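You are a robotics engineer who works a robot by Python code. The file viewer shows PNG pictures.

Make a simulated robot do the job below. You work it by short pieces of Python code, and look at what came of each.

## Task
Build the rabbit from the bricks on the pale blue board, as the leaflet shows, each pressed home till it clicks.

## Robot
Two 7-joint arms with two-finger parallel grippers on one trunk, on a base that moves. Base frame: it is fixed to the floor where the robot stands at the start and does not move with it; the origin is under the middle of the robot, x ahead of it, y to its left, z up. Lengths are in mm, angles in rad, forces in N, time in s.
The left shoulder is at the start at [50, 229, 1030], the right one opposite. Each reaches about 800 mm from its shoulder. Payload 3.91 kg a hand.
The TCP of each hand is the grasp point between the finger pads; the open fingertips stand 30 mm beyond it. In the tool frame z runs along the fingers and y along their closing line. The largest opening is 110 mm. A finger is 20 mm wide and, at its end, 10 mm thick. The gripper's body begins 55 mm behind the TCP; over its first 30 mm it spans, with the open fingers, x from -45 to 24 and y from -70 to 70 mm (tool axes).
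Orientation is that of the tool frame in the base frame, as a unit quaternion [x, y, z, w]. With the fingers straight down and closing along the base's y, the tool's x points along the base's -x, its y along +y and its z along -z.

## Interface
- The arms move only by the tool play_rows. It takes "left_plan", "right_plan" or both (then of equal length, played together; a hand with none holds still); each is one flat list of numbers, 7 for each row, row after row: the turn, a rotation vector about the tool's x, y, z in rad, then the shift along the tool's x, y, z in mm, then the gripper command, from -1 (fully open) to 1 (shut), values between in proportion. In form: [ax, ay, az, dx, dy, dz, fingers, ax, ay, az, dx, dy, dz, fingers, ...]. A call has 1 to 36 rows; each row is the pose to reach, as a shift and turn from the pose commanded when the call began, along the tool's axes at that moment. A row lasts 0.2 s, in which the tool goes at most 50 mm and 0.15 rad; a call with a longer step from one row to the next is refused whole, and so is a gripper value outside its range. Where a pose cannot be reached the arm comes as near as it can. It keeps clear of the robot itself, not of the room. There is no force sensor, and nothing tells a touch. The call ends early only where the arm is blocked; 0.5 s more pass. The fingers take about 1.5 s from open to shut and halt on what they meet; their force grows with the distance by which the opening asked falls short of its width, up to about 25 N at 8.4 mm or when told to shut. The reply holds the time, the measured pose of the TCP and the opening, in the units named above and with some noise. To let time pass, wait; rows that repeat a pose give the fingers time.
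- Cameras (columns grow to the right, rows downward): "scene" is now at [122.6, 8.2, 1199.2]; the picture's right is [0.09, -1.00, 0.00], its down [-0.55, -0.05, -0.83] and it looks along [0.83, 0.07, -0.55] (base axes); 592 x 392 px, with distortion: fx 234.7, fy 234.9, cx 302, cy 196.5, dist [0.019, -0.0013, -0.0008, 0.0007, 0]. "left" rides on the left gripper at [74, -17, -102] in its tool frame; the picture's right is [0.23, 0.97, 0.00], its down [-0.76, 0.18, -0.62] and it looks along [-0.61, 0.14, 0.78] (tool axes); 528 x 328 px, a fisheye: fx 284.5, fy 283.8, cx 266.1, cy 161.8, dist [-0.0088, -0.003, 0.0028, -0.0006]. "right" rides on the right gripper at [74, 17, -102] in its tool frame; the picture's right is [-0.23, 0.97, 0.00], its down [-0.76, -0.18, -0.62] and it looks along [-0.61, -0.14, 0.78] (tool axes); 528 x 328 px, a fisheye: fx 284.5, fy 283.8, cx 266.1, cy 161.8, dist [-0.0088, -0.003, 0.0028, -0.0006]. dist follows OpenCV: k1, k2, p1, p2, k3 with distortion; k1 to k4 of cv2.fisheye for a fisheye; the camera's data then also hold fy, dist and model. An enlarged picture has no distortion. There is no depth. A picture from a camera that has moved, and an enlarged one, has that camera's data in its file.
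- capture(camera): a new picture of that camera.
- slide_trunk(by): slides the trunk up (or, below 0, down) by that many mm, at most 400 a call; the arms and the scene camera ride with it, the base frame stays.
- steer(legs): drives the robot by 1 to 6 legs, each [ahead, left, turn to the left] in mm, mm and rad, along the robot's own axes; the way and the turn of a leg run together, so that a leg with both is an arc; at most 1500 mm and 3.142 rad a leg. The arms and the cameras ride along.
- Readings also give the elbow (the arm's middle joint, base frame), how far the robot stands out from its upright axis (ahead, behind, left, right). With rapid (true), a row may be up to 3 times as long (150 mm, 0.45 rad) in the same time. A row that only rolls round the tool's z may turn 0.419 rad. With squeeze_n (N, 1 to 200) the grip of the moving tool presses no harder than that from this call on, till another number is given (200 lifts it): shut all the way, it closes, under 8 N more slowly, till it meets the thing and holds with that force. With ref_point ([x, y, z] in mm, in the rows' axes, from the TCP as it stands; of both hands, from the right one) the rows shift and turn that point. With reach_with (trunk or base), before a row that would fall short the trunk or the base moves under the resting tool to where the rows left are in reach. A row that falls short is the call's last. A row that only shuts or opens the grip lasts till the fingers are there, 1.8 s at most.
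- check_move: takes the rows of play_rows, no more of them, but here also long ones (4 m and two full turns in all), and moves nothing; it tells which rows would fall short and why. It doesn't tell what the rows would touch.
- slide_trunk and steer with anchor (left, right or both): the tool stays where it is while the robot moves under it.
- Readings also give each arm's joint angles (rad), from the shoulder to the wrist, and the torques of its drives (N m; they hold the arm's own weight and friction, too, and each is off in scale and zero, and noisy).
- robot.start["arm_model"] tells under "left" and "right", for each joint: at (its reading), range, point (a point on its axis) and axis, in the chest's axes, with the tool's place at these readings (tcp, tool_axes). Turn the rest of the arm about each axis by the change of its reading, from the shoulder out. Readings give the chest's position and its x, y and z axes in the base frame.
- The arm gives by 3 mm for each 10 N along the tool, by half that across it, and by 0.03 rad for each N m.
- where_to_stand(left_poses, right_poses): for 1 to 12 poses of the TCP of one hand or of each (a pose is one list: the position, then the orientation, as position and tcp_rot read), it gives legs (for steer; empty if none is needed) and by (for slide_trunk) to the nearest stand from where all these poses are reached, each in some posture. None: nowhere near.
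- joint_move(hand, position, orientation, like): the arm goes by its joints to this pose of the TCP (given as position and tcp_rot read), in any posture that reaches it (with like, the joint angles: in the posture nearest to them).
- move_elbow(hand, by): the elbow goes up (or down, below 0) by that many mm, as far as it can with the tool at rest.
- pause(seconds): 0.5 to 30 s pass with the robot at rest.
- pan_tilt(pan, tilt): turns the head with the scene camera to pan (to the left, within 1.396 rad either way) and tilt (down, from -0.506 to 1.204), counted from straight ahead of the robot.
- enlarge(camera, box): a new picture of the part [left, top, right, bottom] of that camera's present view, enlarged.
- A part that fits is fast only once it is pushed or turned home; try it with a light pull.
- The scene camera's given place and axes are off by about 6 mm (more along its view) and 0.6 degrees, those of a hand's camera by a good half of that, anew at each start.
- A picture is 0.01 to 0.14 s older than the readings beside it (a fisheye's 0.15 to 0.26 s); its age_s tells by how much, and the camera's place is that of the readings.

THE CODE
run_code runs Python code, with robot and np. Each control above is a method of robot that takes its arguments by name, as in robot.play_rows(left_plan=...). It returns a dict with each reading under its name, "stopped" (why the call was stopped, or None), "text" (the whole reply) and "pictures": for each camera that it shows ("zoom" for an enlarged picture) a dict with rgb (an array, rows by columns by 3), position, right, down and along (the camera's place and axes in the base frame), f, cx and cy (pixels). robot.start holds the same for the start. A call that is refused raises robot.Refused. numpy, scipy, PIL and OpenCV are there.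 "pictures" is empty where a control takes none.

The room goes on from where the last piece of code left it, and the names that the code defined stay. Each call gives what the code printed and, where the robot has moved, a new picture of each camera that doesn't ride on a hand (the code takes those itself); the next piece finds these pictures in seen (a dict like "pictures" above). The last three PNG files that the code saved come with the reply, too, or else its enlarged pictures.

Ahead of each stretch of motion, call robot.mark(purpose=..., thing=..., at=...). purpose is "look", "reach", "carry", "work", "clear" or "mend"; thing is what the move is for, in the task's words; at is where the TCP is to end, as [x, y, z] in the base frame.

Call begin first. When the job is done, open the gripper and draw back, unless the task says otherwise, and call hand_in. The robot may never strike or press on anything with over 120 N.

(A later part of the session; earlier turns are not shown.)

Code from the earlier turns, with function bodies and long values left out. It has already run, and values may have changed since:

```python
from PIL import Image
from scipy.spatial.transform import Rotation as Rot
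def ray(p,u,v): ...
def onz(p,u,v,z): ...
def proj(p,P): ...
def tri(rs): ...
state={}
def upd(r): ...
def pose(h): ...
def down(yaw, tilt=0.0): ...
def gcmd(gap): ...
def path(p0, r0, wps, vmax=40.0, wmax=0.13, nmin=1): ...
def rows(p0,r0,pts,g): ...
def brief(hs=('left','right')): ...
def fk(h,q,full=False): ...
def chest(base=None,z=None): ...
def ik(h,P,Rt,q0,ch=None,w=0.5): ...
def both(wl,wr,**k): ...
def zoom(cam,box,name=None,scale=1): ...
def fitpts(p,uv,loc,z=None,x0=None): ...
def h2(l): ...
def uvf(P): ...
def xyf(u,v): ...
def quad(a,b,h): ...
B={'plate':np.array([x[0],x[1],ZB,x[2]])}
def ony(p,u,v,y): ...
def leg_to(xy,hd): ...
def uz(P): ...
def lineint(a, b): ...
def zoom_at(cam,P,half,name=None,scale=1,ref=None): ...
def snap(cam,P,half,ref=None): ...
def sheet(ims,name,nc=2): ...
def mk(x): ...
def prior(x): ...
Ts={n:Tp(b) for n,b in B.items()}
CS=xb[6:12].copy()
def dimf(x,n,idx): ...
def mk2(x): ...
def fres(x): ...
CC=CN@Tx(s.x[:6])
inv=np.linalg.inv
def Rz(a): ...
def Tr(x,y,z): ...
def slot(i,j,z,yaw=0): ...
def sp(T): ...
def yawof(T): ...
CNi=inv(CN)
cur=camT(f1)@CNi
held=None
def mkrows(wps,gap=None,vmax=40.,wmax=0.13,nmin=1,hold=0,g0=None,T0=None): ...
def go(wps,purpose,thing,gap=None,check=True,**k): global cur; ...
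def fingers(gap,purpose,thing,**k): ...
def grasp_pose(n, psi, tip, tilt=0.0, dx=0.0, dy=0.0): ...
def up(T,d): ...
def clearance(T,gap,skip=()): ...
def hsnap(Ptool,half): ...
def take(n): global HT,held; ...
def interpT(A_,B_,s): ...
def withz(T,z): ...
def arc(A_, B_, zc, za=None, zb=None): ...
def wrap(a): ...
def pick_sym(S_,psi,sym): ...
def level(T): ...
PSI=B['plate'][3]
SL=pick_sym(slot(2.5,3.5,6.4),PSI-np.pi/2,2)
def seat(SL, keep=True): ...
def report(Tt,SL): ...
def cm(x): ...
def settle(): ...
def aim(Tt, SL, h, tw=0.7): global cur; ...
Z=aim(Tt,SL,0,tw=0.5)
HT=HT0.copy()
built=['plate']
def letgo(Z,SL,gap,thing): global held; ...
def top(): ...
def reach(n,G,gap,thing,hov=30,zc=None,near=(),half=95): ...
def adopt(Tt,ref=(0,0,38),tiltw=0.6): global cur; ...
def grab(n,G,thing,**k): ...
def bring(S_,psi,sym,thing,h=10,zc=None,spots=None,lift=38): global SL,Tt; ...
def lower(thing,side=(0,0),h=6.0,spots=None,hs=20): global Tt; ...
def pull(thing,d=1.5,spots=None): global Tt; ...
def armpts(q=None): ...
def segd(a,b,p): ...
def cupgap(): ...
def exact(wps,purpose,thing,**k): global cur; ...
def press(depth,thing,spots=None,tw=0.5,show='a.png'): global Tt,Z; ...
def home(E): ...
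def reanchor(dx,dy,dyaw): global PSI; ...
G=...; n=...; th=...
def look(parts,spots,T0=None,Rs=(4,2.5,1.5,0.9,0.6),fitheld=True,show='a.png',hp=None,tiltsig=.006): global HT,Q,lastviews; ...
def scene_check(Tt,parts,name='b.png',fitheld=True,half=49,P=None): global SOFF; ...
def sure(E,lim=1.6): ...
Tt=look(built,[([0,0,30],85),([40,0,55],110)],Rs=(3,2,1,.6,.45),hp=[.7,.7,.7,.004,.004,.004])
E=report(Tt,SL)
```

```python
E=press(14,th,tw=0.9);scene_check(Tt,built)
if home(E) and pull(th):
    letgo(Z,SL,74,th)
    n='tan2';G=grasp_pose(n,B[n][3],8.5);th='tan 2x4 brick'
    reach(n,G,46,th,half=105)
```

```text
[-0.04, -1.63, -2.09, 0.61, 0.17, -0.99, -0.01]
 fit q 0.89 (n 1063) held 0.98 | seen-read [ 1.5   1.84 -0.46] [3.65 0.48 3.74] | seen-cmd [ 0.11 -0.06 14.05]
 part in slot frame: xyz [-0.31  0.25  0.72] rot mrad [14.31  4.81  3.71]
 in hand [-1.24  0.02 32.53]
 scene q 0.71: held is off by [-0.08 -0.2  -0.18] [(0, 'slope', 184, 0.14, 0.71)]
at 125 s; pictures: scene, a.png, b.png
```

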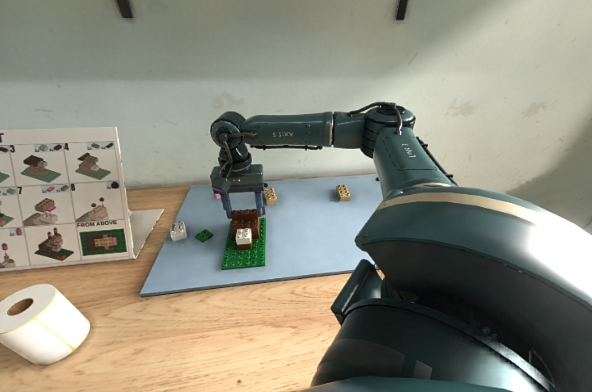

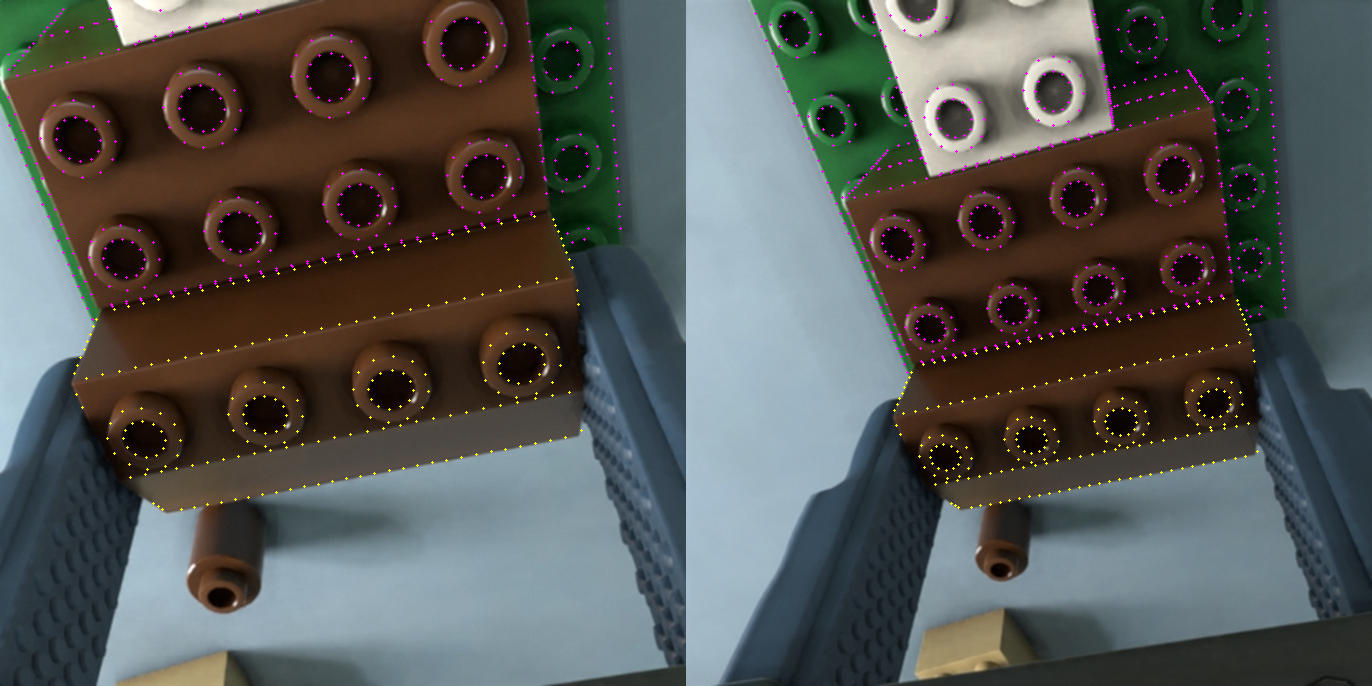

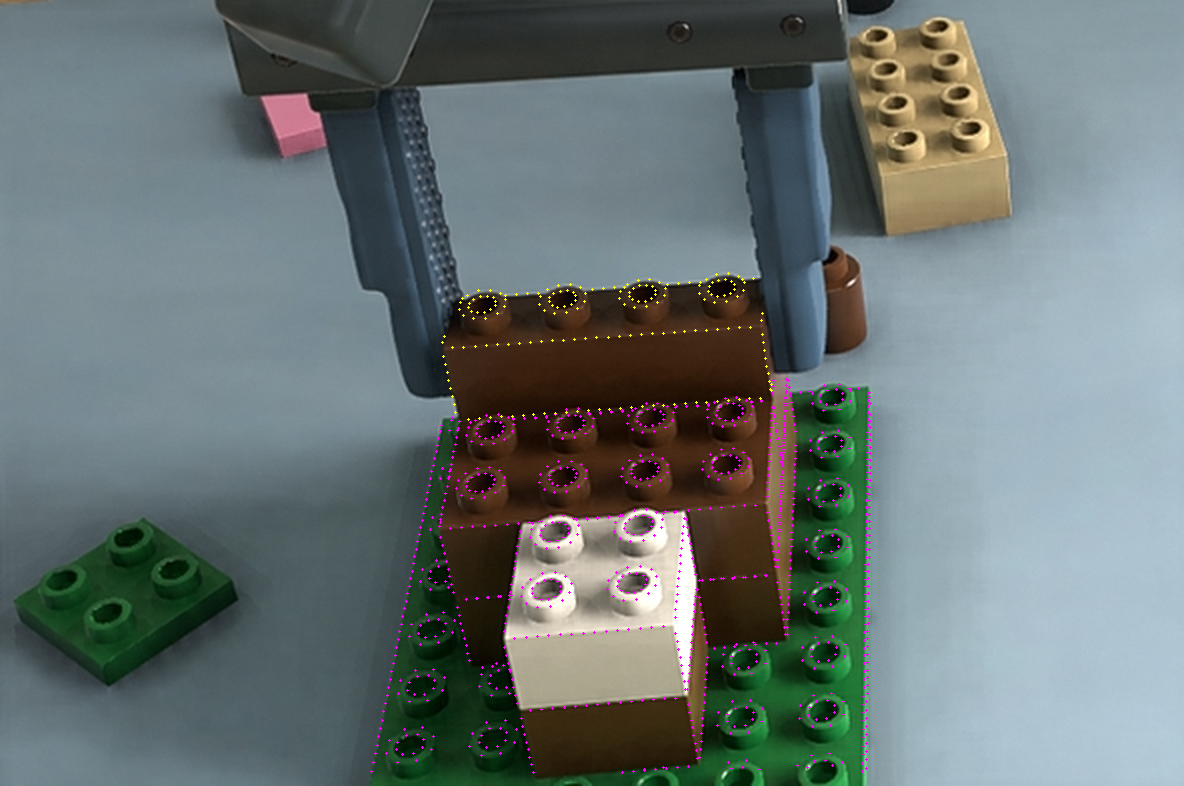

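```python
def joint_fit(Tt,n,parts,hs=(([0,0,30],85),([10,25,33],44),([10,-25,33],44))):
    # pose of part n against the others, from hand and scene cameras together
    vs=[hsnap(P,h) for P,h in hs];Tn=Tt@HT if n==held else Ts[n];sv=snap('scene',Tn[:3,3],49);vs.append(sv)
    gap=state['right_finger_gap']
    for p in vs: p['occ']=[(Tt,handprims(gap))]
    x0,_=fit([sv],lambda x:([camT(sv)@Tx(CS+x)],[{**Ts,n:Tn}]),np.zeros(6),[parts],Rs=(4,2.5,1.5,.8),xs=[1,1,1,.002,.002,.002],prior=lambda x:x/np.array([2,2,2,.003,.003,.003]))
    def model(x):
        TT={**Ts,n:Tn@Tx(x[12:])}
        return [Tt@Tx(x[:6])@CC]*(len(vs)-1)+[camT(sv)@Tx(CS+x[6:12])],[TT]*len(vs)
    sg=np.array([2,2,2,.006,.006,.006,3,3,3,.004,.004,.004,1.5,1.5,1.5,.02,.02,.02])
    x,info=fit(vs,model,np.r_[np.zeros(6),x0,np.zeros(6)],[parts+[n]]*len(vs),Rs=(1,.6,.45),xs=sg/2,prior=lambda x:x/sg)
    E=inv(SL)@Tn@Tx(x[12:]);print(' joint: xyz',E[:3,3],'rot',Rot.from_matrix(E[:3,:3]).as_rotvec()*1000)
    return vs,E
vs,_=joint_fit(Tt,'slope',built)
sheet([Image.fromarray(p['rgb']).resize((700,700),Image.LANCZOS) for p in vs[1:3]],'a.png')
Image.fromarray(vs[3]['rgb'][100:290,190:440]).resize((1250,950),Image.LANCZOS).save('b.png')
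```

```text
joint: xyz [-0.13  0.3   0.52] rot [14.84  4.05  2.79]
at 125 s; pictures: a.png, b.png
```

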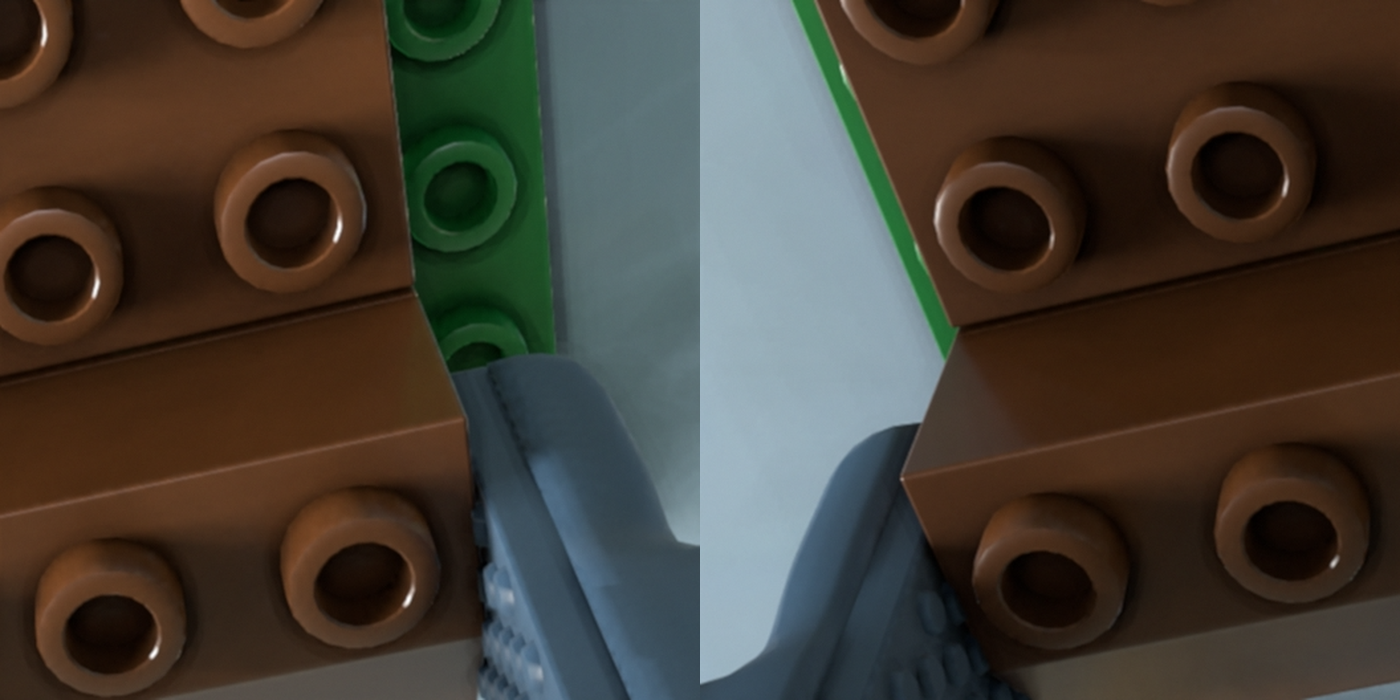

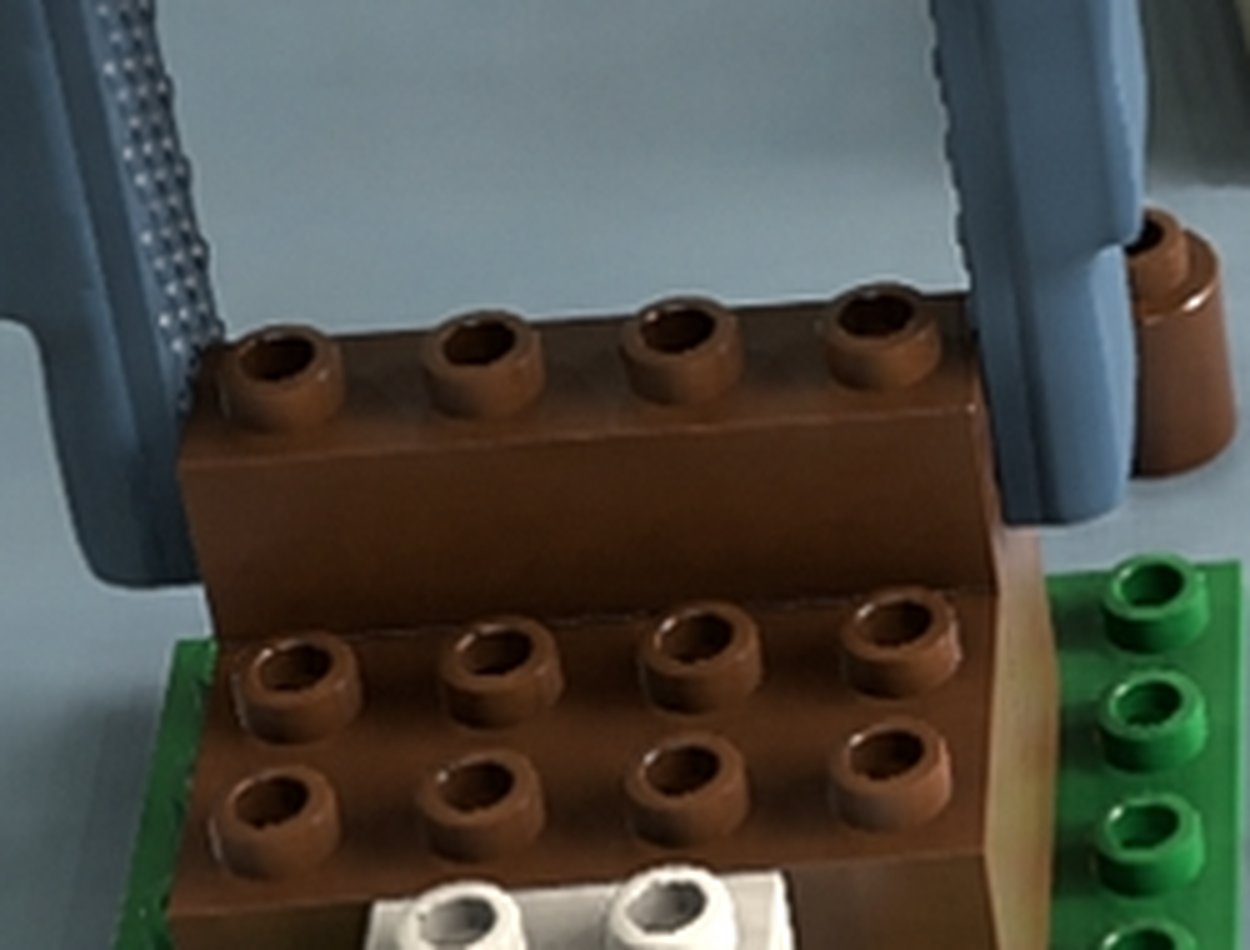

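```python
exact([up(Z,-17)],'work',th+' (press home)');settle();print(state['right_joint torques'])
Tt=look(built,[([0,0,30],85),([40,0,55],110)],T0=Tt,Rs=(1.5,1,.6,.45),hp=[.7,.7,1,.004,.004,.004],show=None)
E=report(Tt,SL);print(HT[:3,3]);joint_fit(Tt,'slope',built);
```

```text
[-1.05, -1.94, -2.65, 0.56, 0.2, -1.13, 0.03]
 fit q 0.89 (n 1066) held 0.97 | seen-read [0.47 1.67 0.34] [3.93 1.65 3.06] | seen-cmd [ 0.14 -0.04 15.29]
 part in slot frame: xyz [-0.31  0.23  0.75] rot mrad [15.01  4.7   4.32]
[-1.2  -0.   30.74]
 joint: xyz [-0.2   0.3   0.54] rot [15.58  4.55  4.1 ]
at 126 s; pictures: scene, 439_zoom.png, 441_zoom.png, 443_zoom.png
```

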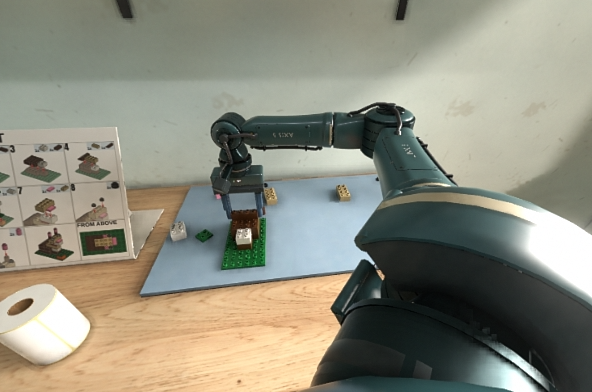

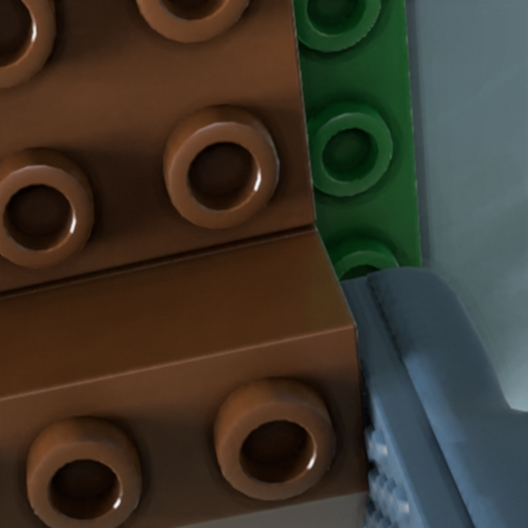

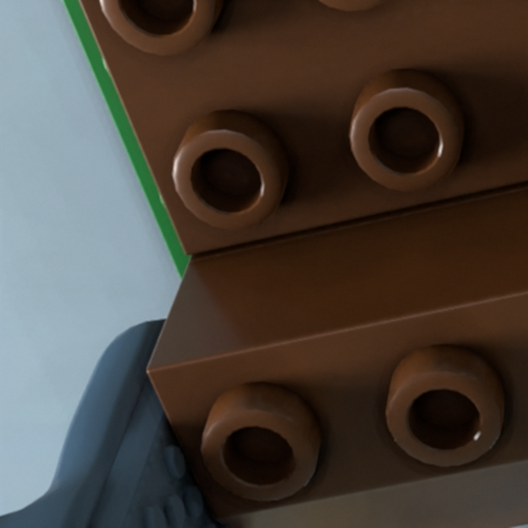

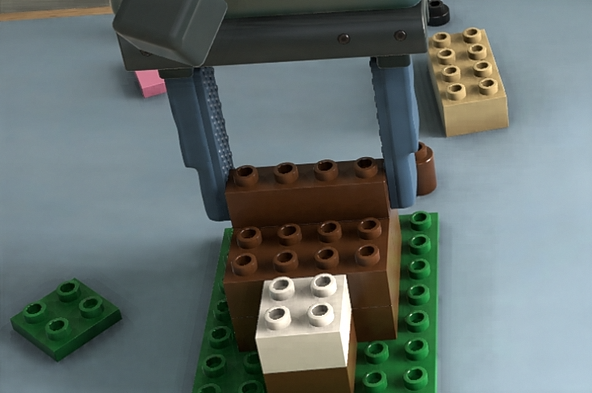

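```python
Z=up(Z,-1.7)
def pull(thing,d=1.5,spots=None,zmax=0.8):
    global Tt
    z0=(inv(SL)@Tt@HT)[2,3]
    go([up(Z,d)],'work',thing+' (light pull)',vmax=9,check=False);settle()
    Tt=look(built,spots or [([0,0,30],85),([40,0,55],110)],T0=Tt,Rs=(2,1,.6,.45),hp=[.7,.7,1,.004,.004,.004],show='c.png')
    E=report(Tt,SL);ok=E[2,3]<z0+0.4 and abs(E[2,3])<zmax
    print(' HOLDS' if ok else ' NOT SURE');return ok
if pull(th,zmax=1.0):
    letgo(Z,SL,74,th)
    n='tan2';G=grasp_pose(n,B[n][3],8.5);th='tan 2x4 brick'
    reach(n,G,46,th,half=105)
    sv=snap('scene',Ts['slope'][:3,3]-[20,0,10],49);Image.fromarray(sv['rgb']).resize((1184,786),Image.LANCZOS).save('b.png')
```

```text
fit q 0.90 (n 1063) held 0.95 | seen-read [0.65 1.73 0.43] [-2.14 -5.1   0.86] | seen-cmd [ 0.17 -0.05 -1.46]
 part in slot frame: xyz [-0.3   0.2   0.83] rot mrad [14.19  3.82  4.03]
 HOLDS
 clearance {}
right [ 988.  -227.2  836.3] yaw 0.162 z-axis [0.003, 0.006, -1.0] gap 45.8 q [1.695, 1.639, -1.682, 1.353, -1.58, 1.574, -2.58] elbow [747.6, -411.2, 1021.0]
t 132.4 stopped None base [264.4, -168.9, 1.01] chest z 1025.4 out [452.0, 295.0, 595.0, 699.0]
 fit q 0.97 (n 303) held 1.00 | seen-read [ 2.93 -2.03 -0.89] [0.31 5.5  2.67] | seen-cmd [ 2.61 -3.1  -3.88]
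 seen-cmd rot (base axes, mrad) [5.4  5.92 4.03]
at 132 s; pictures: scene, c.png, a.png, b.png
```

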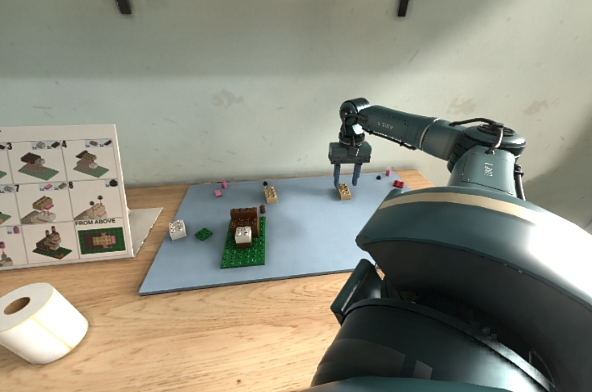

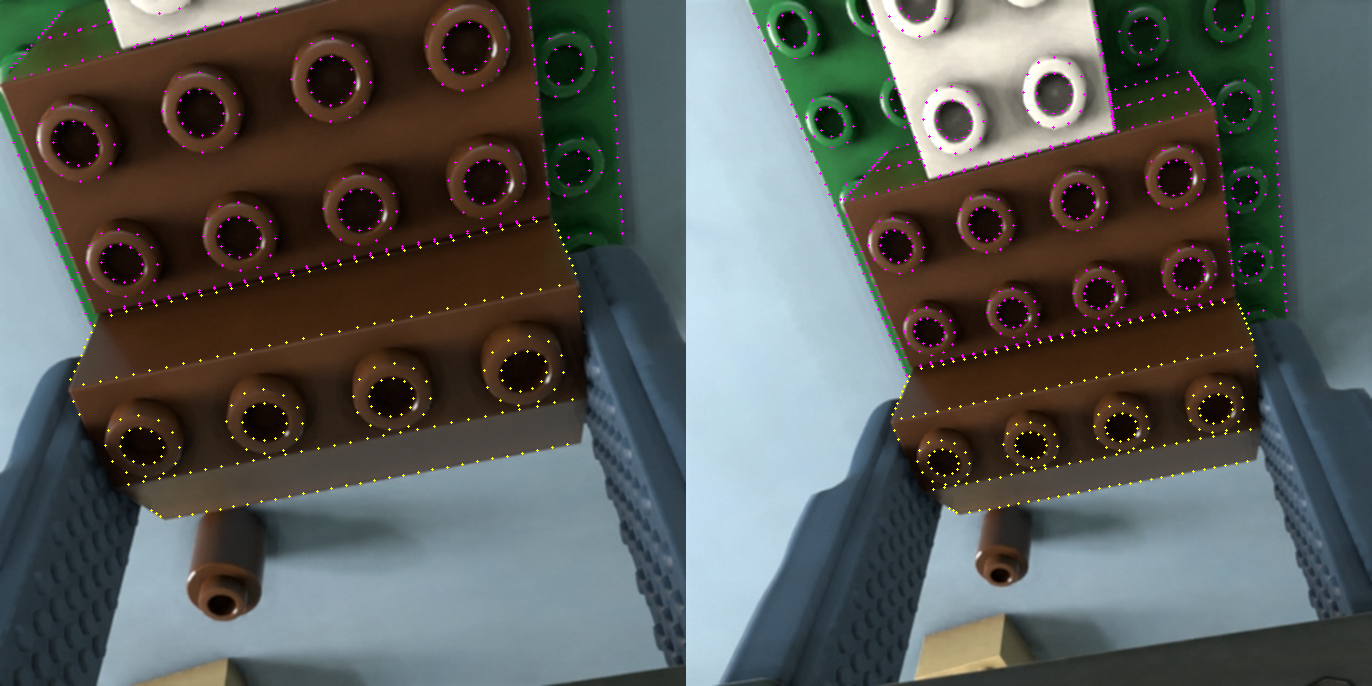

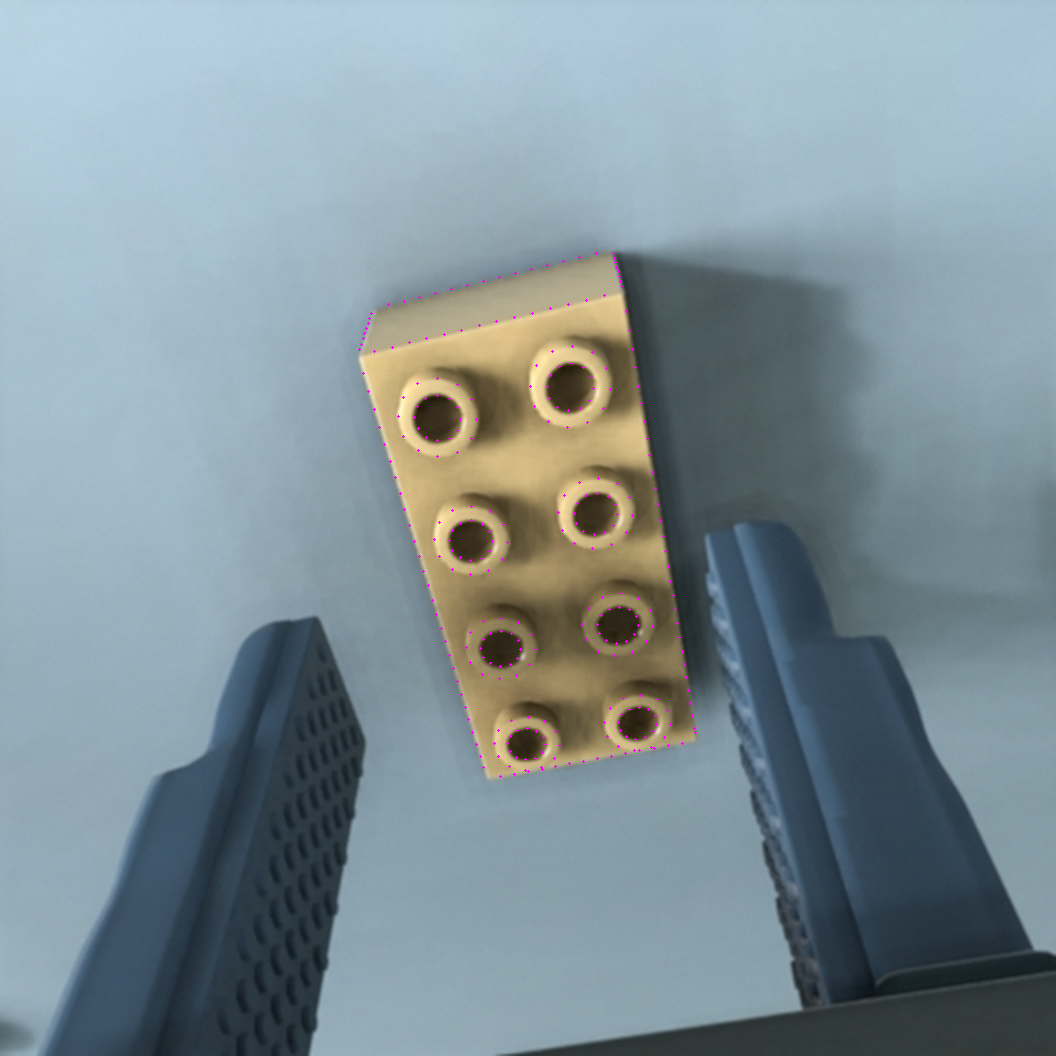

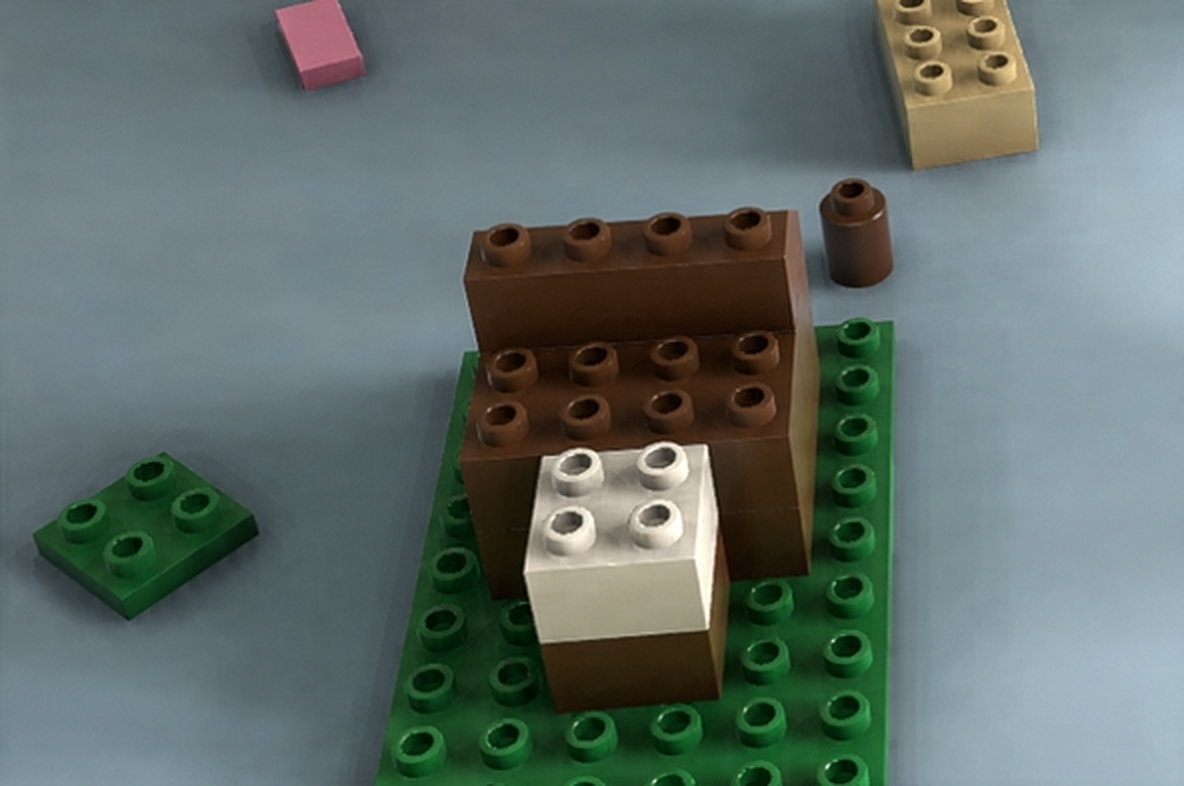

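```python
grab(n,G,th)
bring(slot(4.5,2.5,44.8),PSI,2,th,h=27)
if Q['q']>0.8 and Q['tilt']<14:
    E=lower(th,side=(-1.3,0));scene_check(Tt,built)
    if sure(E):
        E=press(14,th);scene_check(Tt,built)
```

```text
gap 30.8
right [762.9  34.5 880.3] yaw 0.180 z-axis [0.008, 0.001, -1.0] gap 30.5 q [1.669, 1.127, -1.552, 1.866, -1.508, 1.66, -1.567] elbow [795.6, -260.5, 1040.2]
t 137.8 stopped None base [264.4, -168.9, 1.01] chest z 1027.2 out [493.0, 295.0, 595.0, 563.0]
[10.76, -0.01, 6.16, -0.21, 0.03, -0.12, -0.05]
 fit q 0.85 (n 1053) held 0.92 | seen-read [ 0.5   0.71 -0.47] [ 0.27 -6.46  2.05] | seen-cmd [-4.05  3.81 -0.11]
 part in slot frame: xyz [-2.79  4.39 25.94] rot mrad [  0.41 -14.19  -0.23]
 in hand [-0.03 -0.13 39.46]
 fit q 0.84 (n 1310) held 0.91 | seen-read [-0.15  0.65 -1.05] [-4.67 -2.55  3.18] | seen-cmd [ 0.92 -0.62  0.2 ]
 part in slot frame: xyz [ 0.79 -0.81  5.88] rot mrad [ 1.34 -8.61  1.13]
 in hand [-0.35 -0.32 39.78]
 scene q 0.71: held is off by [0.46 0.4  0.66] [(0, 'tan2', 262, 0.18, 0.7)]
 NOT sure {'q': 0.8366641221374046, 'qh': 0.9148994515539306, 'tilt': np.float64(4.670519376806117)}
at 139 s; pictures: scene, a.png, b.png
```

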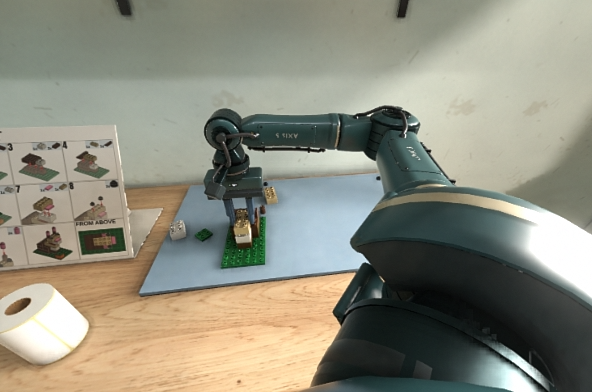

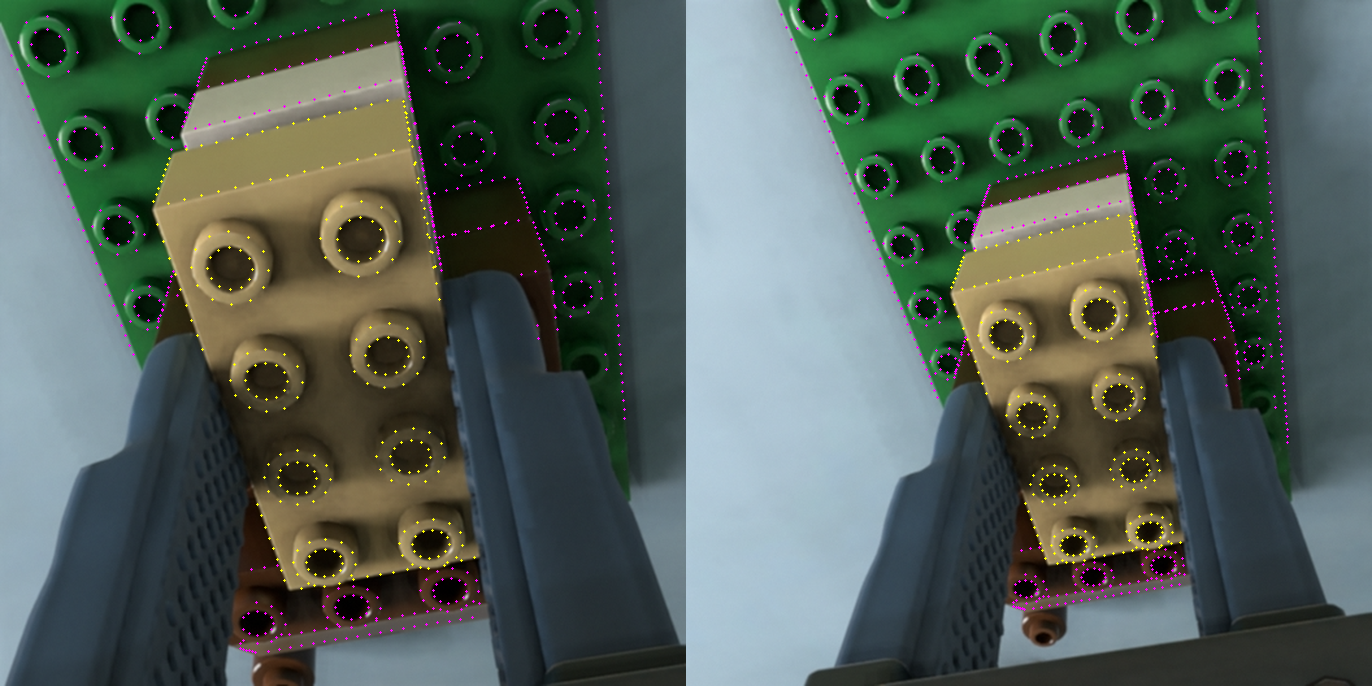

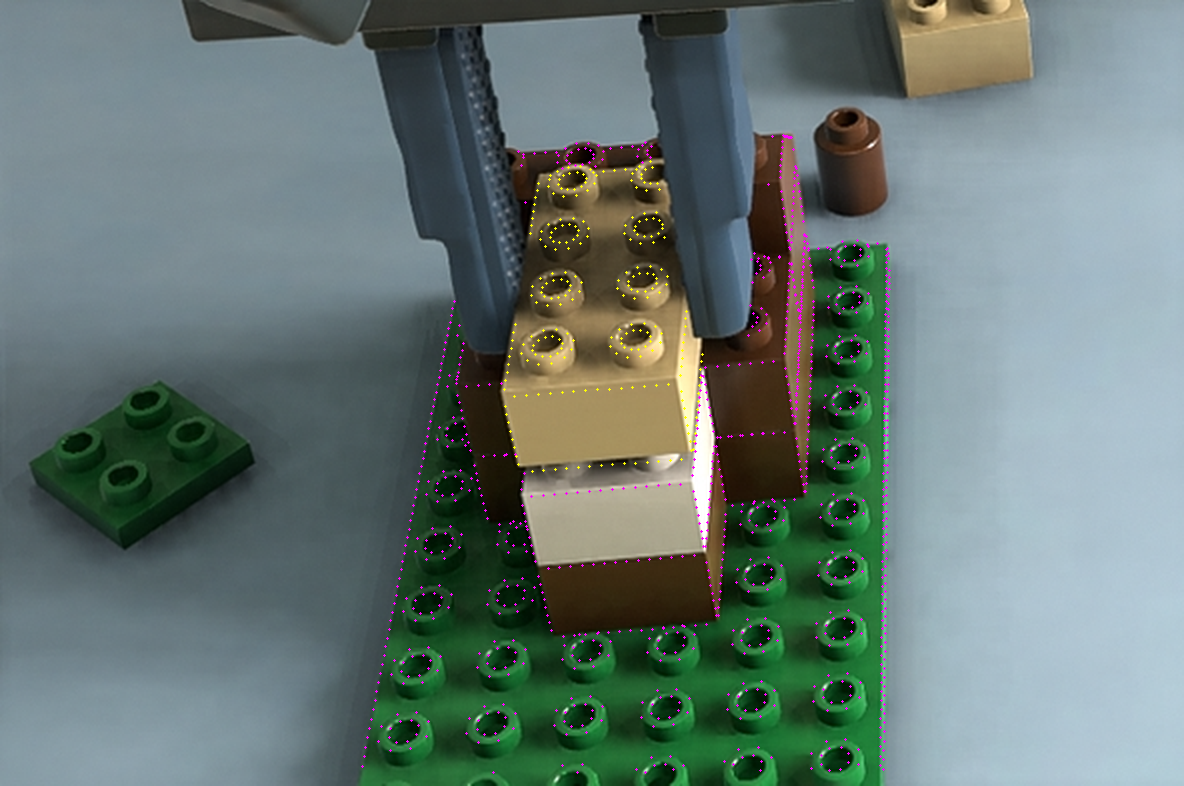

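```python
def survey(Tt,free,hs=(([0,0,30],85),([40,0,55],110)),Pc=None,apply=False):
    vs=[hsnap(P,h) for P,h in hs];TT0=dict(Ts)
    if held: TT0[held]=Tt@HT
    sv=snap('scene',(TT0[held][:3,3]-[0,0,15]) if Pc is None else Pc,49);vs.append(sv)
    gap=state['right_finger_gap'];parts=built+([held] if held else [])
    for p in vs: p['occ']=[(Tt,handprims(gap))]
    x0,_=fit([sv],lambda x:([camT(sv)@Tx(CS+x)],[TT0]),np.zeros(6),[built],Rs=(4,2.5,1.5,.8),xs=[1,1,1,.002,.002,.002],prior=lambda x:x/np.array([2,2,2,.003,.003,.003]))
    Rp=Ts['plate'][:3,:3]
    def model(x):
        TT=dict(TT0)
        for i,k in enumerate(free): TT[k]=Tr(*(Rp@x[12+3*i:15+3*i]))@TT0[k]
        return [Tt@Tx(x[:6])@CC]*(len(vs)-1)+[camT(sv)@Tx(CS+x[6:12])],[TT]*len(vs)
    sg=np.r_[2,2,2,.006,.006,.006,3,3,3,.004,.004,.004,[.6]*(3*len(free))]
    x,info=fit(vs,model,np.r_[np.zeros(6),x0,np.zeros(3*len(free))],[parts]*len(vs),Rs=(1,.6,.45),xs=sg/2,prior=lambda x:x/sg)
    Tc,TT=model(x)
    for i,k in enumerate(free): print(' ',k,x[12+3*i:15+3*i],[j[2:] for j in info if j[1]==k])
    if held: print('  held in slot',(inv(SL)@TT[0][held])[:3,3])
    return Tt@Tx(x[:6]),TT[0],vs,Tc
Tn,TN,vs,Tc=survey(Tt,['brC','br22','brA','w22','slope','tan2'])
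overlay(vs[-1],Tc[-1],TN,built+[held],3,{held:(255,255,0)}).crop((550,150,1400,1100)).save('b.png')
```

```text
brC [-0.    0.06  0.12] [(5, 0.05, 1.0), (5, 0.04, 1.0), (77, 0.13, 0.71)]
  br22 [0.23 0.19 0.49] [(80, 0.06, 1.0), (80, 0.07, 0.99), (80, 0.11, 0.95)]
  brA [0.68 0.23 0.11] [(29, 0.05, 0.97), (27, 0.07, 0.93), (85, 0.12, 0.68)]
  w22 [0.18 0.23 0.72] [(77, 0.04, 1.0), (77, 0.08, 0.96), (83, 0.17, 0.93)]
  slope [0.06 0.1  0.59] [(112, 0.09, 0.76), (110, 0.11, 0.72), (82, 0.16, 0.78)]
  tan2 [0.31 0.29 0.6 ] [(280, 0.1, 0.89), (272, 0.12, 0.9), (265, 0.18, 0.71)]
  held in slot [ 1.1  -0.51  6.48]
at 139 s; pictures: b.png
```

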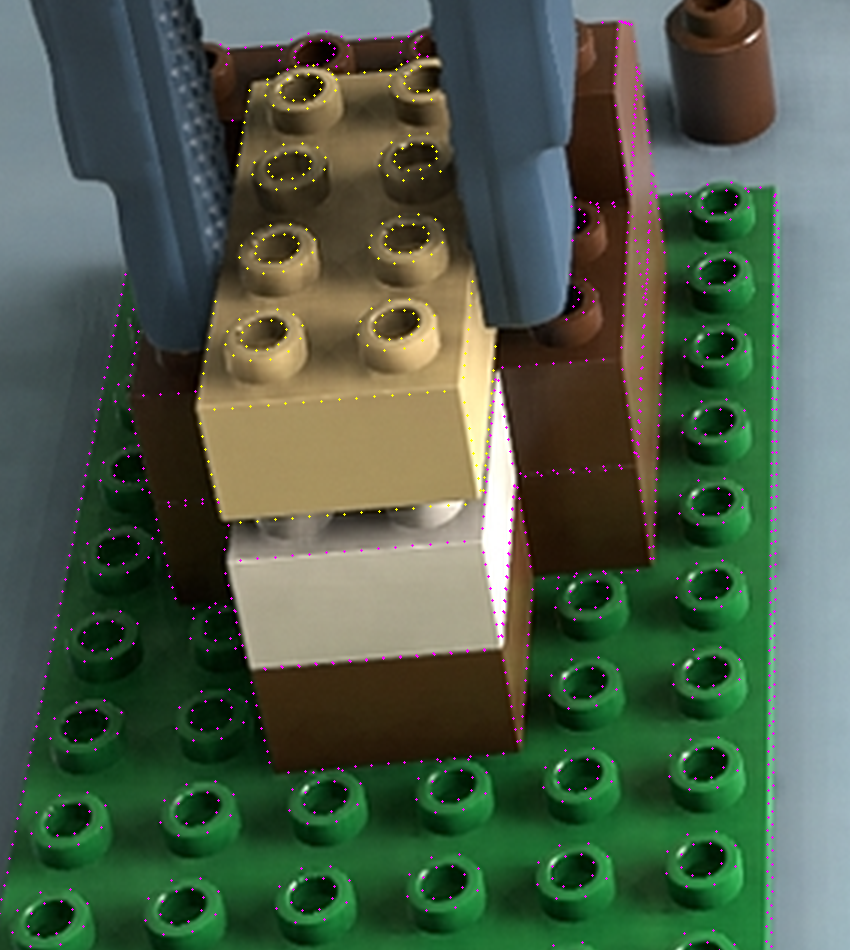

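```python
keys=['RS','RI','SH','BH','PH','G','LIP']
DK={k2:np.array([(geom(k2,{**DIM,k:DIM[k]+.1})['P']-GE[k2]['P'])/.1 for k in keys]) for k2 in SPEC}
lev={'plate':(0,0),'brC':(0,1),'brD':(0,1),'br22':(0,1),'brB':(1,1),'brA':(1,1),'w22':(1,1),'slope':(2,1)}
vs=[hsnap(P,h) for P,h in (([0,0,30],85),([50,0,70],60),([50,45,70],60),([50,-45,70],60),([20,0,30],50))]+[snap('scene',Tt[:3,3]-[0,0,55],49)]
for p in vs: p['occ']=[(Tt,handprims(30.5))]
sv=vs[-1];TT0={**Ts,held:Tt@HT}
x0,_=fit([sv],lambda x:([camT(sv)@Tx(CS+x)],[TT0]),np.zeros(6),[built],Rs=(4,2.5,1.5,.8),xs=[1,1,1,.002,.002,.002],prior=lambda x:x/np.array([2,2,2,.003,.003,.003]))
def md(x):
    TT=dict(TT0)
    for k,(a,b) in lev.items(): TT[k]=Tr(0,0,a*x[3]+b*x[4])@TT0[k]
    TT[held]=TT0[held]@Tx(x[19:25])
    return [Tt@Tx(x[7:13])@CC]*(len(vs)-1)+[camT(sv)@Tx(CS+x[13:19])],[TT]*len(vs)
sg=np.r_[[.3]*7,2,2,2,.006,.006,.006,3,3,3,.004,.004,.004,1,1,1,.01,.01,.01]
y,info=fit(vs,md,np.r_[np.zeros(13),x0,np.zeros(6)],[built+[held]]*len(vs),Rs=(.9,.6,.5),xs=sg/2,prior=lambda x:x/sg,dimf=dimf)
print({k:round(DIM[k]+y[i],2) for i,k in enumerate(keys)},y[7:10],y[19:22]);print(info)
Image.fromarray(vs[1]['rgb']).resize((1056,1056),Image.LANCZOS).save('a.png')
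```

```text
{'RS': np.float64(4.64), 'RI': np.float64(2.87), 'SH': np.float64(4.0), 'BH': np.float64(19.23), 'PH': np.float64(5.55), 'G': np.float64(0.2), 'LIP': np.float64(6.85)} [-0.08 -0.13  1.09] [-0.51  0.39  0.04]
[(0, 'plate', 233, 0.09, 0.84), (0, 'brC', 6, 0.11, 0.83), (0, 'brD', 22, 0.16, 1.0), (0, 'br22', 80, 0.07, 1.0), (0, 'brA', 31, 0.13, 0.84), (0, 'w22', 78, 0.1, 0.99), (0, 'slope', 112, 0.13, 0.87), (0, 'tan2', 281, 0.09, 0.87), (1, 'plate', 249, 0.08, 0.87), (1, 'brC', 6, 0.08, 0.83), (1, 'brD', 13, 0.17, 1.0), (1, 'br22', 80, 0.06, 1.0), (1, 'brA', 13, 0.19, 1.0), (1, 'w22', 78, 0.06, 1.0), (1, 'tan2', 138, 0.08, 0.83), (2, 'plate', 199, 0.07, 0.94), (2, 'brD', 22, 0.16, 0.95), (2, 'br22', 54, 0.08, 1.0), (2, 'brA', 24, 0.08, 0.96), (2, 'w22', 51, 0.06, 1.0), (2, 'tan2', 76, 0.13, 0.74), (3, 'plate', 208, 0.07, 0.79), (3, 'brC', 6, 0.05, 1.0), (3, 'br22', 11, 0.09, 0.73), (3, 'brA', 7, 0.23, 0.86), (3, 'w22', 14, 0.06, 1.0), (3, 'tan2', 35, 0.06, 1.0), (4, 'plate', 75, 0.08, 0.81), (4, 'brC', 6, 0.01, 0.67), (4, 'brD', 11, 0.14, 1.0), (4, 'br22', 69, 0.06, 1.0), (4, 'brA', 12, 0.17, 1.0), (4, 'w22', 78, 0.03, 1.0), (4, 'tan2', 169, 0.08, 0.87), (5, 'plate', 625, 0.22, 0.58), (5, 'brC', 76, 0.11, 0.72), (5, 'brD', 13, 0.08, 0.77), (5, 'br22', 77, 0.07, 0.97), (5, 'brB', 41, 0.29, 0.54), (5, 'brA', 94, 0.13, 0.73), (5, 'w22', 83, 0.11, 0.88), (5, 'slope', 79, 0.12, 0.76), (5, 'tan2', 263, 0.13, 0.85)]
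at 139 s; pictures: a.png
```

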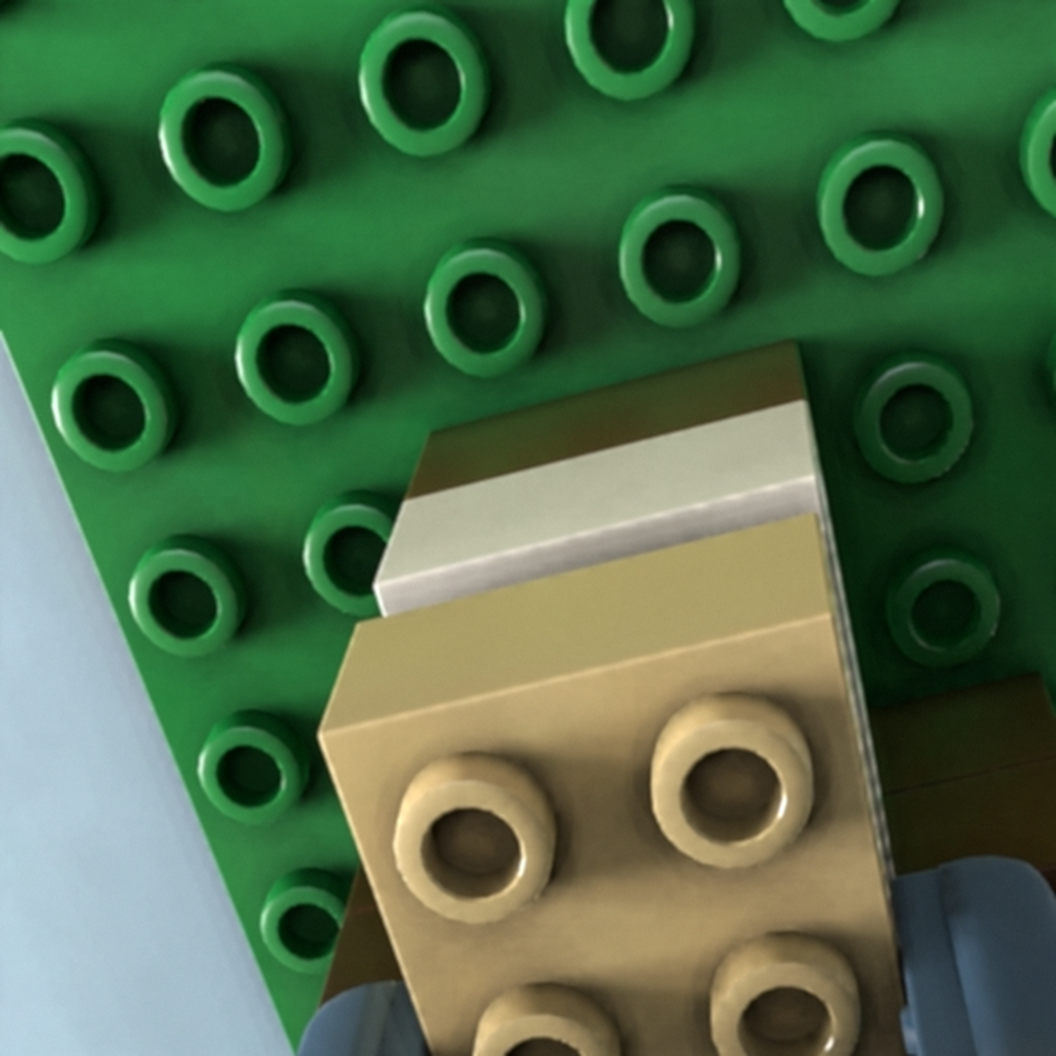

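```python
DIM.update(SH=4.05,RI=2.83,G=0.18,LIP=6.6);regeom()
Tt=look(built,[([0,0,30],85),([40,0,55],110)],T0=Tt,Rs=(1.5,1,.6,.45),hp=[.7,.7,.7,.004,.004,.004],show=None)
E=report(Tt,SL);scene_check(Tt,built)
Tn,TN,vs,Tc=survey(Tt,['br22','brA','w22','slope','tan2'])
def fuse(w=1.0):
    # moves the held part along the hand camera's ray to where the scene camera sees it
    global HT
    P=(Tt@HT)[:3,3];o=(Tt@CC)[:3,3];d=(P-o)/np.linalg.norm(P-o);sc=np.array(seen['scene']['position']);s=(P-sc)/np.linalg.norm(P-sc)
    dp=d-(d@s)*s;t=np.clip(w*(SOFF[0]@dp)/(dp@dp+0.03),-1.5,1.5)
    HT=inv(Tt)@Tr(*(t*d))@Tt@HT;print(' along ray',round(t,2));return report(Tt,SL)
E=fuse(0.7)
```

```text
fit q 0.88 (n 1321) held 0.95 | seen-read [ 0.05  0.62 -1.34] [-5.46 -0.4   3.71] | seen-cmd [ 1.12 -0.65 -0.09]
 part in slot frame: xyz [ 0.72 -0.81  6.08] rot mrad [ 0.78 -4.64  0.56]
 scene q 0.75: held is off by [0.28 0.38 0.46] [(0, 'tan2', 259, 0.15, 0.84)]
  br22 [0.16 0.22 0.16] [(80, 0.04, 1.0), (80, 0.07, 0.99), (80, 0.1, 0.96)]
  brA [0.48 0.25 0.02] [(31, 0.05, 0.9), (29, 0.06, 0.97), (98, 0.19, 0.67)]
  w22 [0.08 0.27 0.41] [(77, 0.05, 1.0), (77, 0.1, 0.95), (83, 0.19, 0.84)]
  slope [0.04 0.12 0.35] [(108, 0.09, 0.99), (109, 0.15, 0.85), (83, 0.09, 0.81)]
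  tan2 [0.06 0.39 0.53] [(283, 0.06, 0.94), (271, 0.07, 0.92), (263, 0.15, 0.82)]
  held in slot [ 0.78 -0.42  6.61]
 along ray -0.9
 part in slot frame: xyz [ 0.3  -0.72  6.87] rot mrad [ 0.78 -4.64  0.56]
at 139 s; pictures: b.png
```

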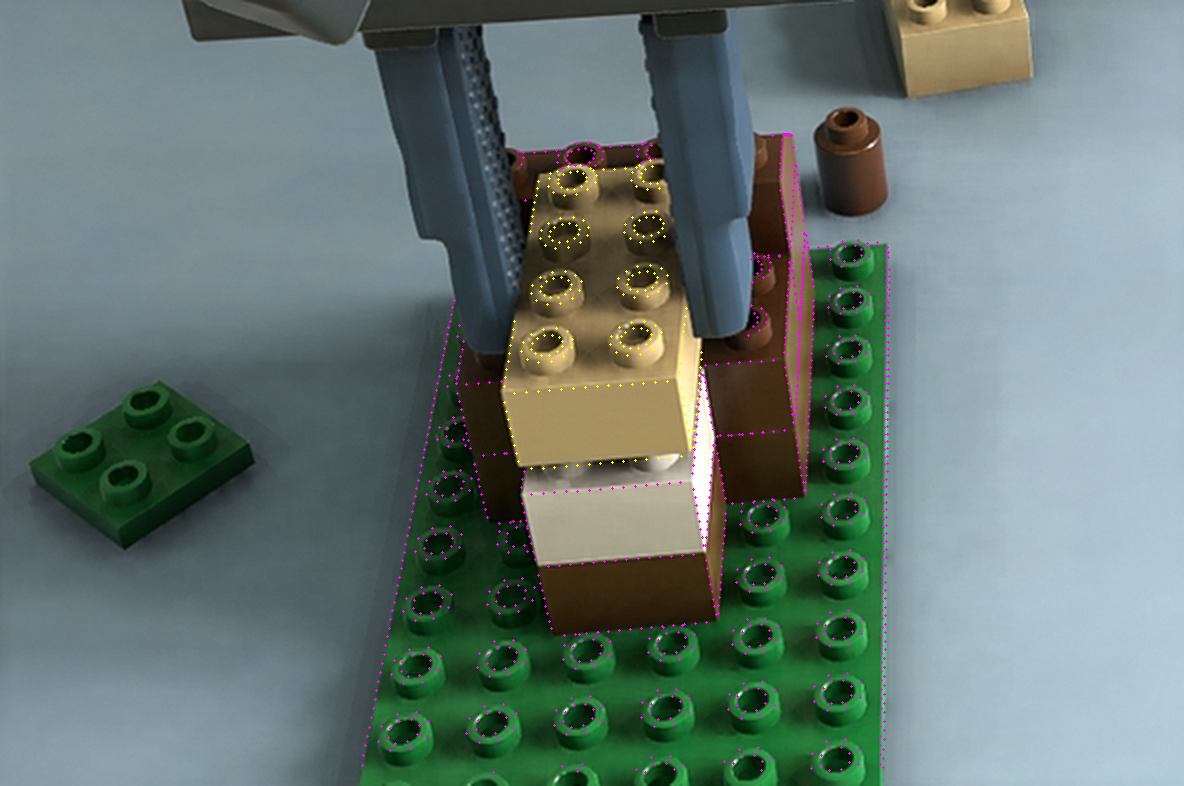

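```python
E=press(14,th);scene_check(Tt,built)
Tn,TN,vs,Tc=survey(Tt,['w22','slope','tan2'])
z_=hsnap([-32,0,18],44);Image.fromarray(z_['rgb']).resize((900,900),Image.LANCZOS).save('c.png')
```

```text
[0.27, -1.51, -1.81, 0.21, -0.09, -0.74, -0.04]
 fit q 0.88 (n 1180) held 0.95 | seen-read [-1.44  0.12 -1.96] [ 0.07 -3.98  1.89] | seen-cmd [-0.46 -0.19 14.47]
 part in slot frame: xyz [-0.06  0.14  0.1 ] rot mrad [ 7.25 -6.16 -0.58]
 in hand [ 0.04 -0.14 38.86]
 scene q 0.78: held is off by [ 0.28 -0.07  0.26] [(0, 'tan2', 261, 0.13, 0.88)]
  w22 [0.01 0.12 0.4 ] [(71, 0.06, 1.0), (71, 0.09, 1.0), (79, 0.12, 0.95)]
  slope [-0.56 -0.09  0.9 ] [(72, 0.09, 0.89), (74, 0.17, 0.78), (99, 0.15, 0.77)]
  tan2 [ 0.03 -0.1   0.46] [(286, 0.07, 0.95), (279, 0.1, 0.93), (261, 0.15, 0.85)]
  held in slot [-0.03  0.04  0.57]
at 142 s; pictures: scene, a.png, b.png, c.png
```

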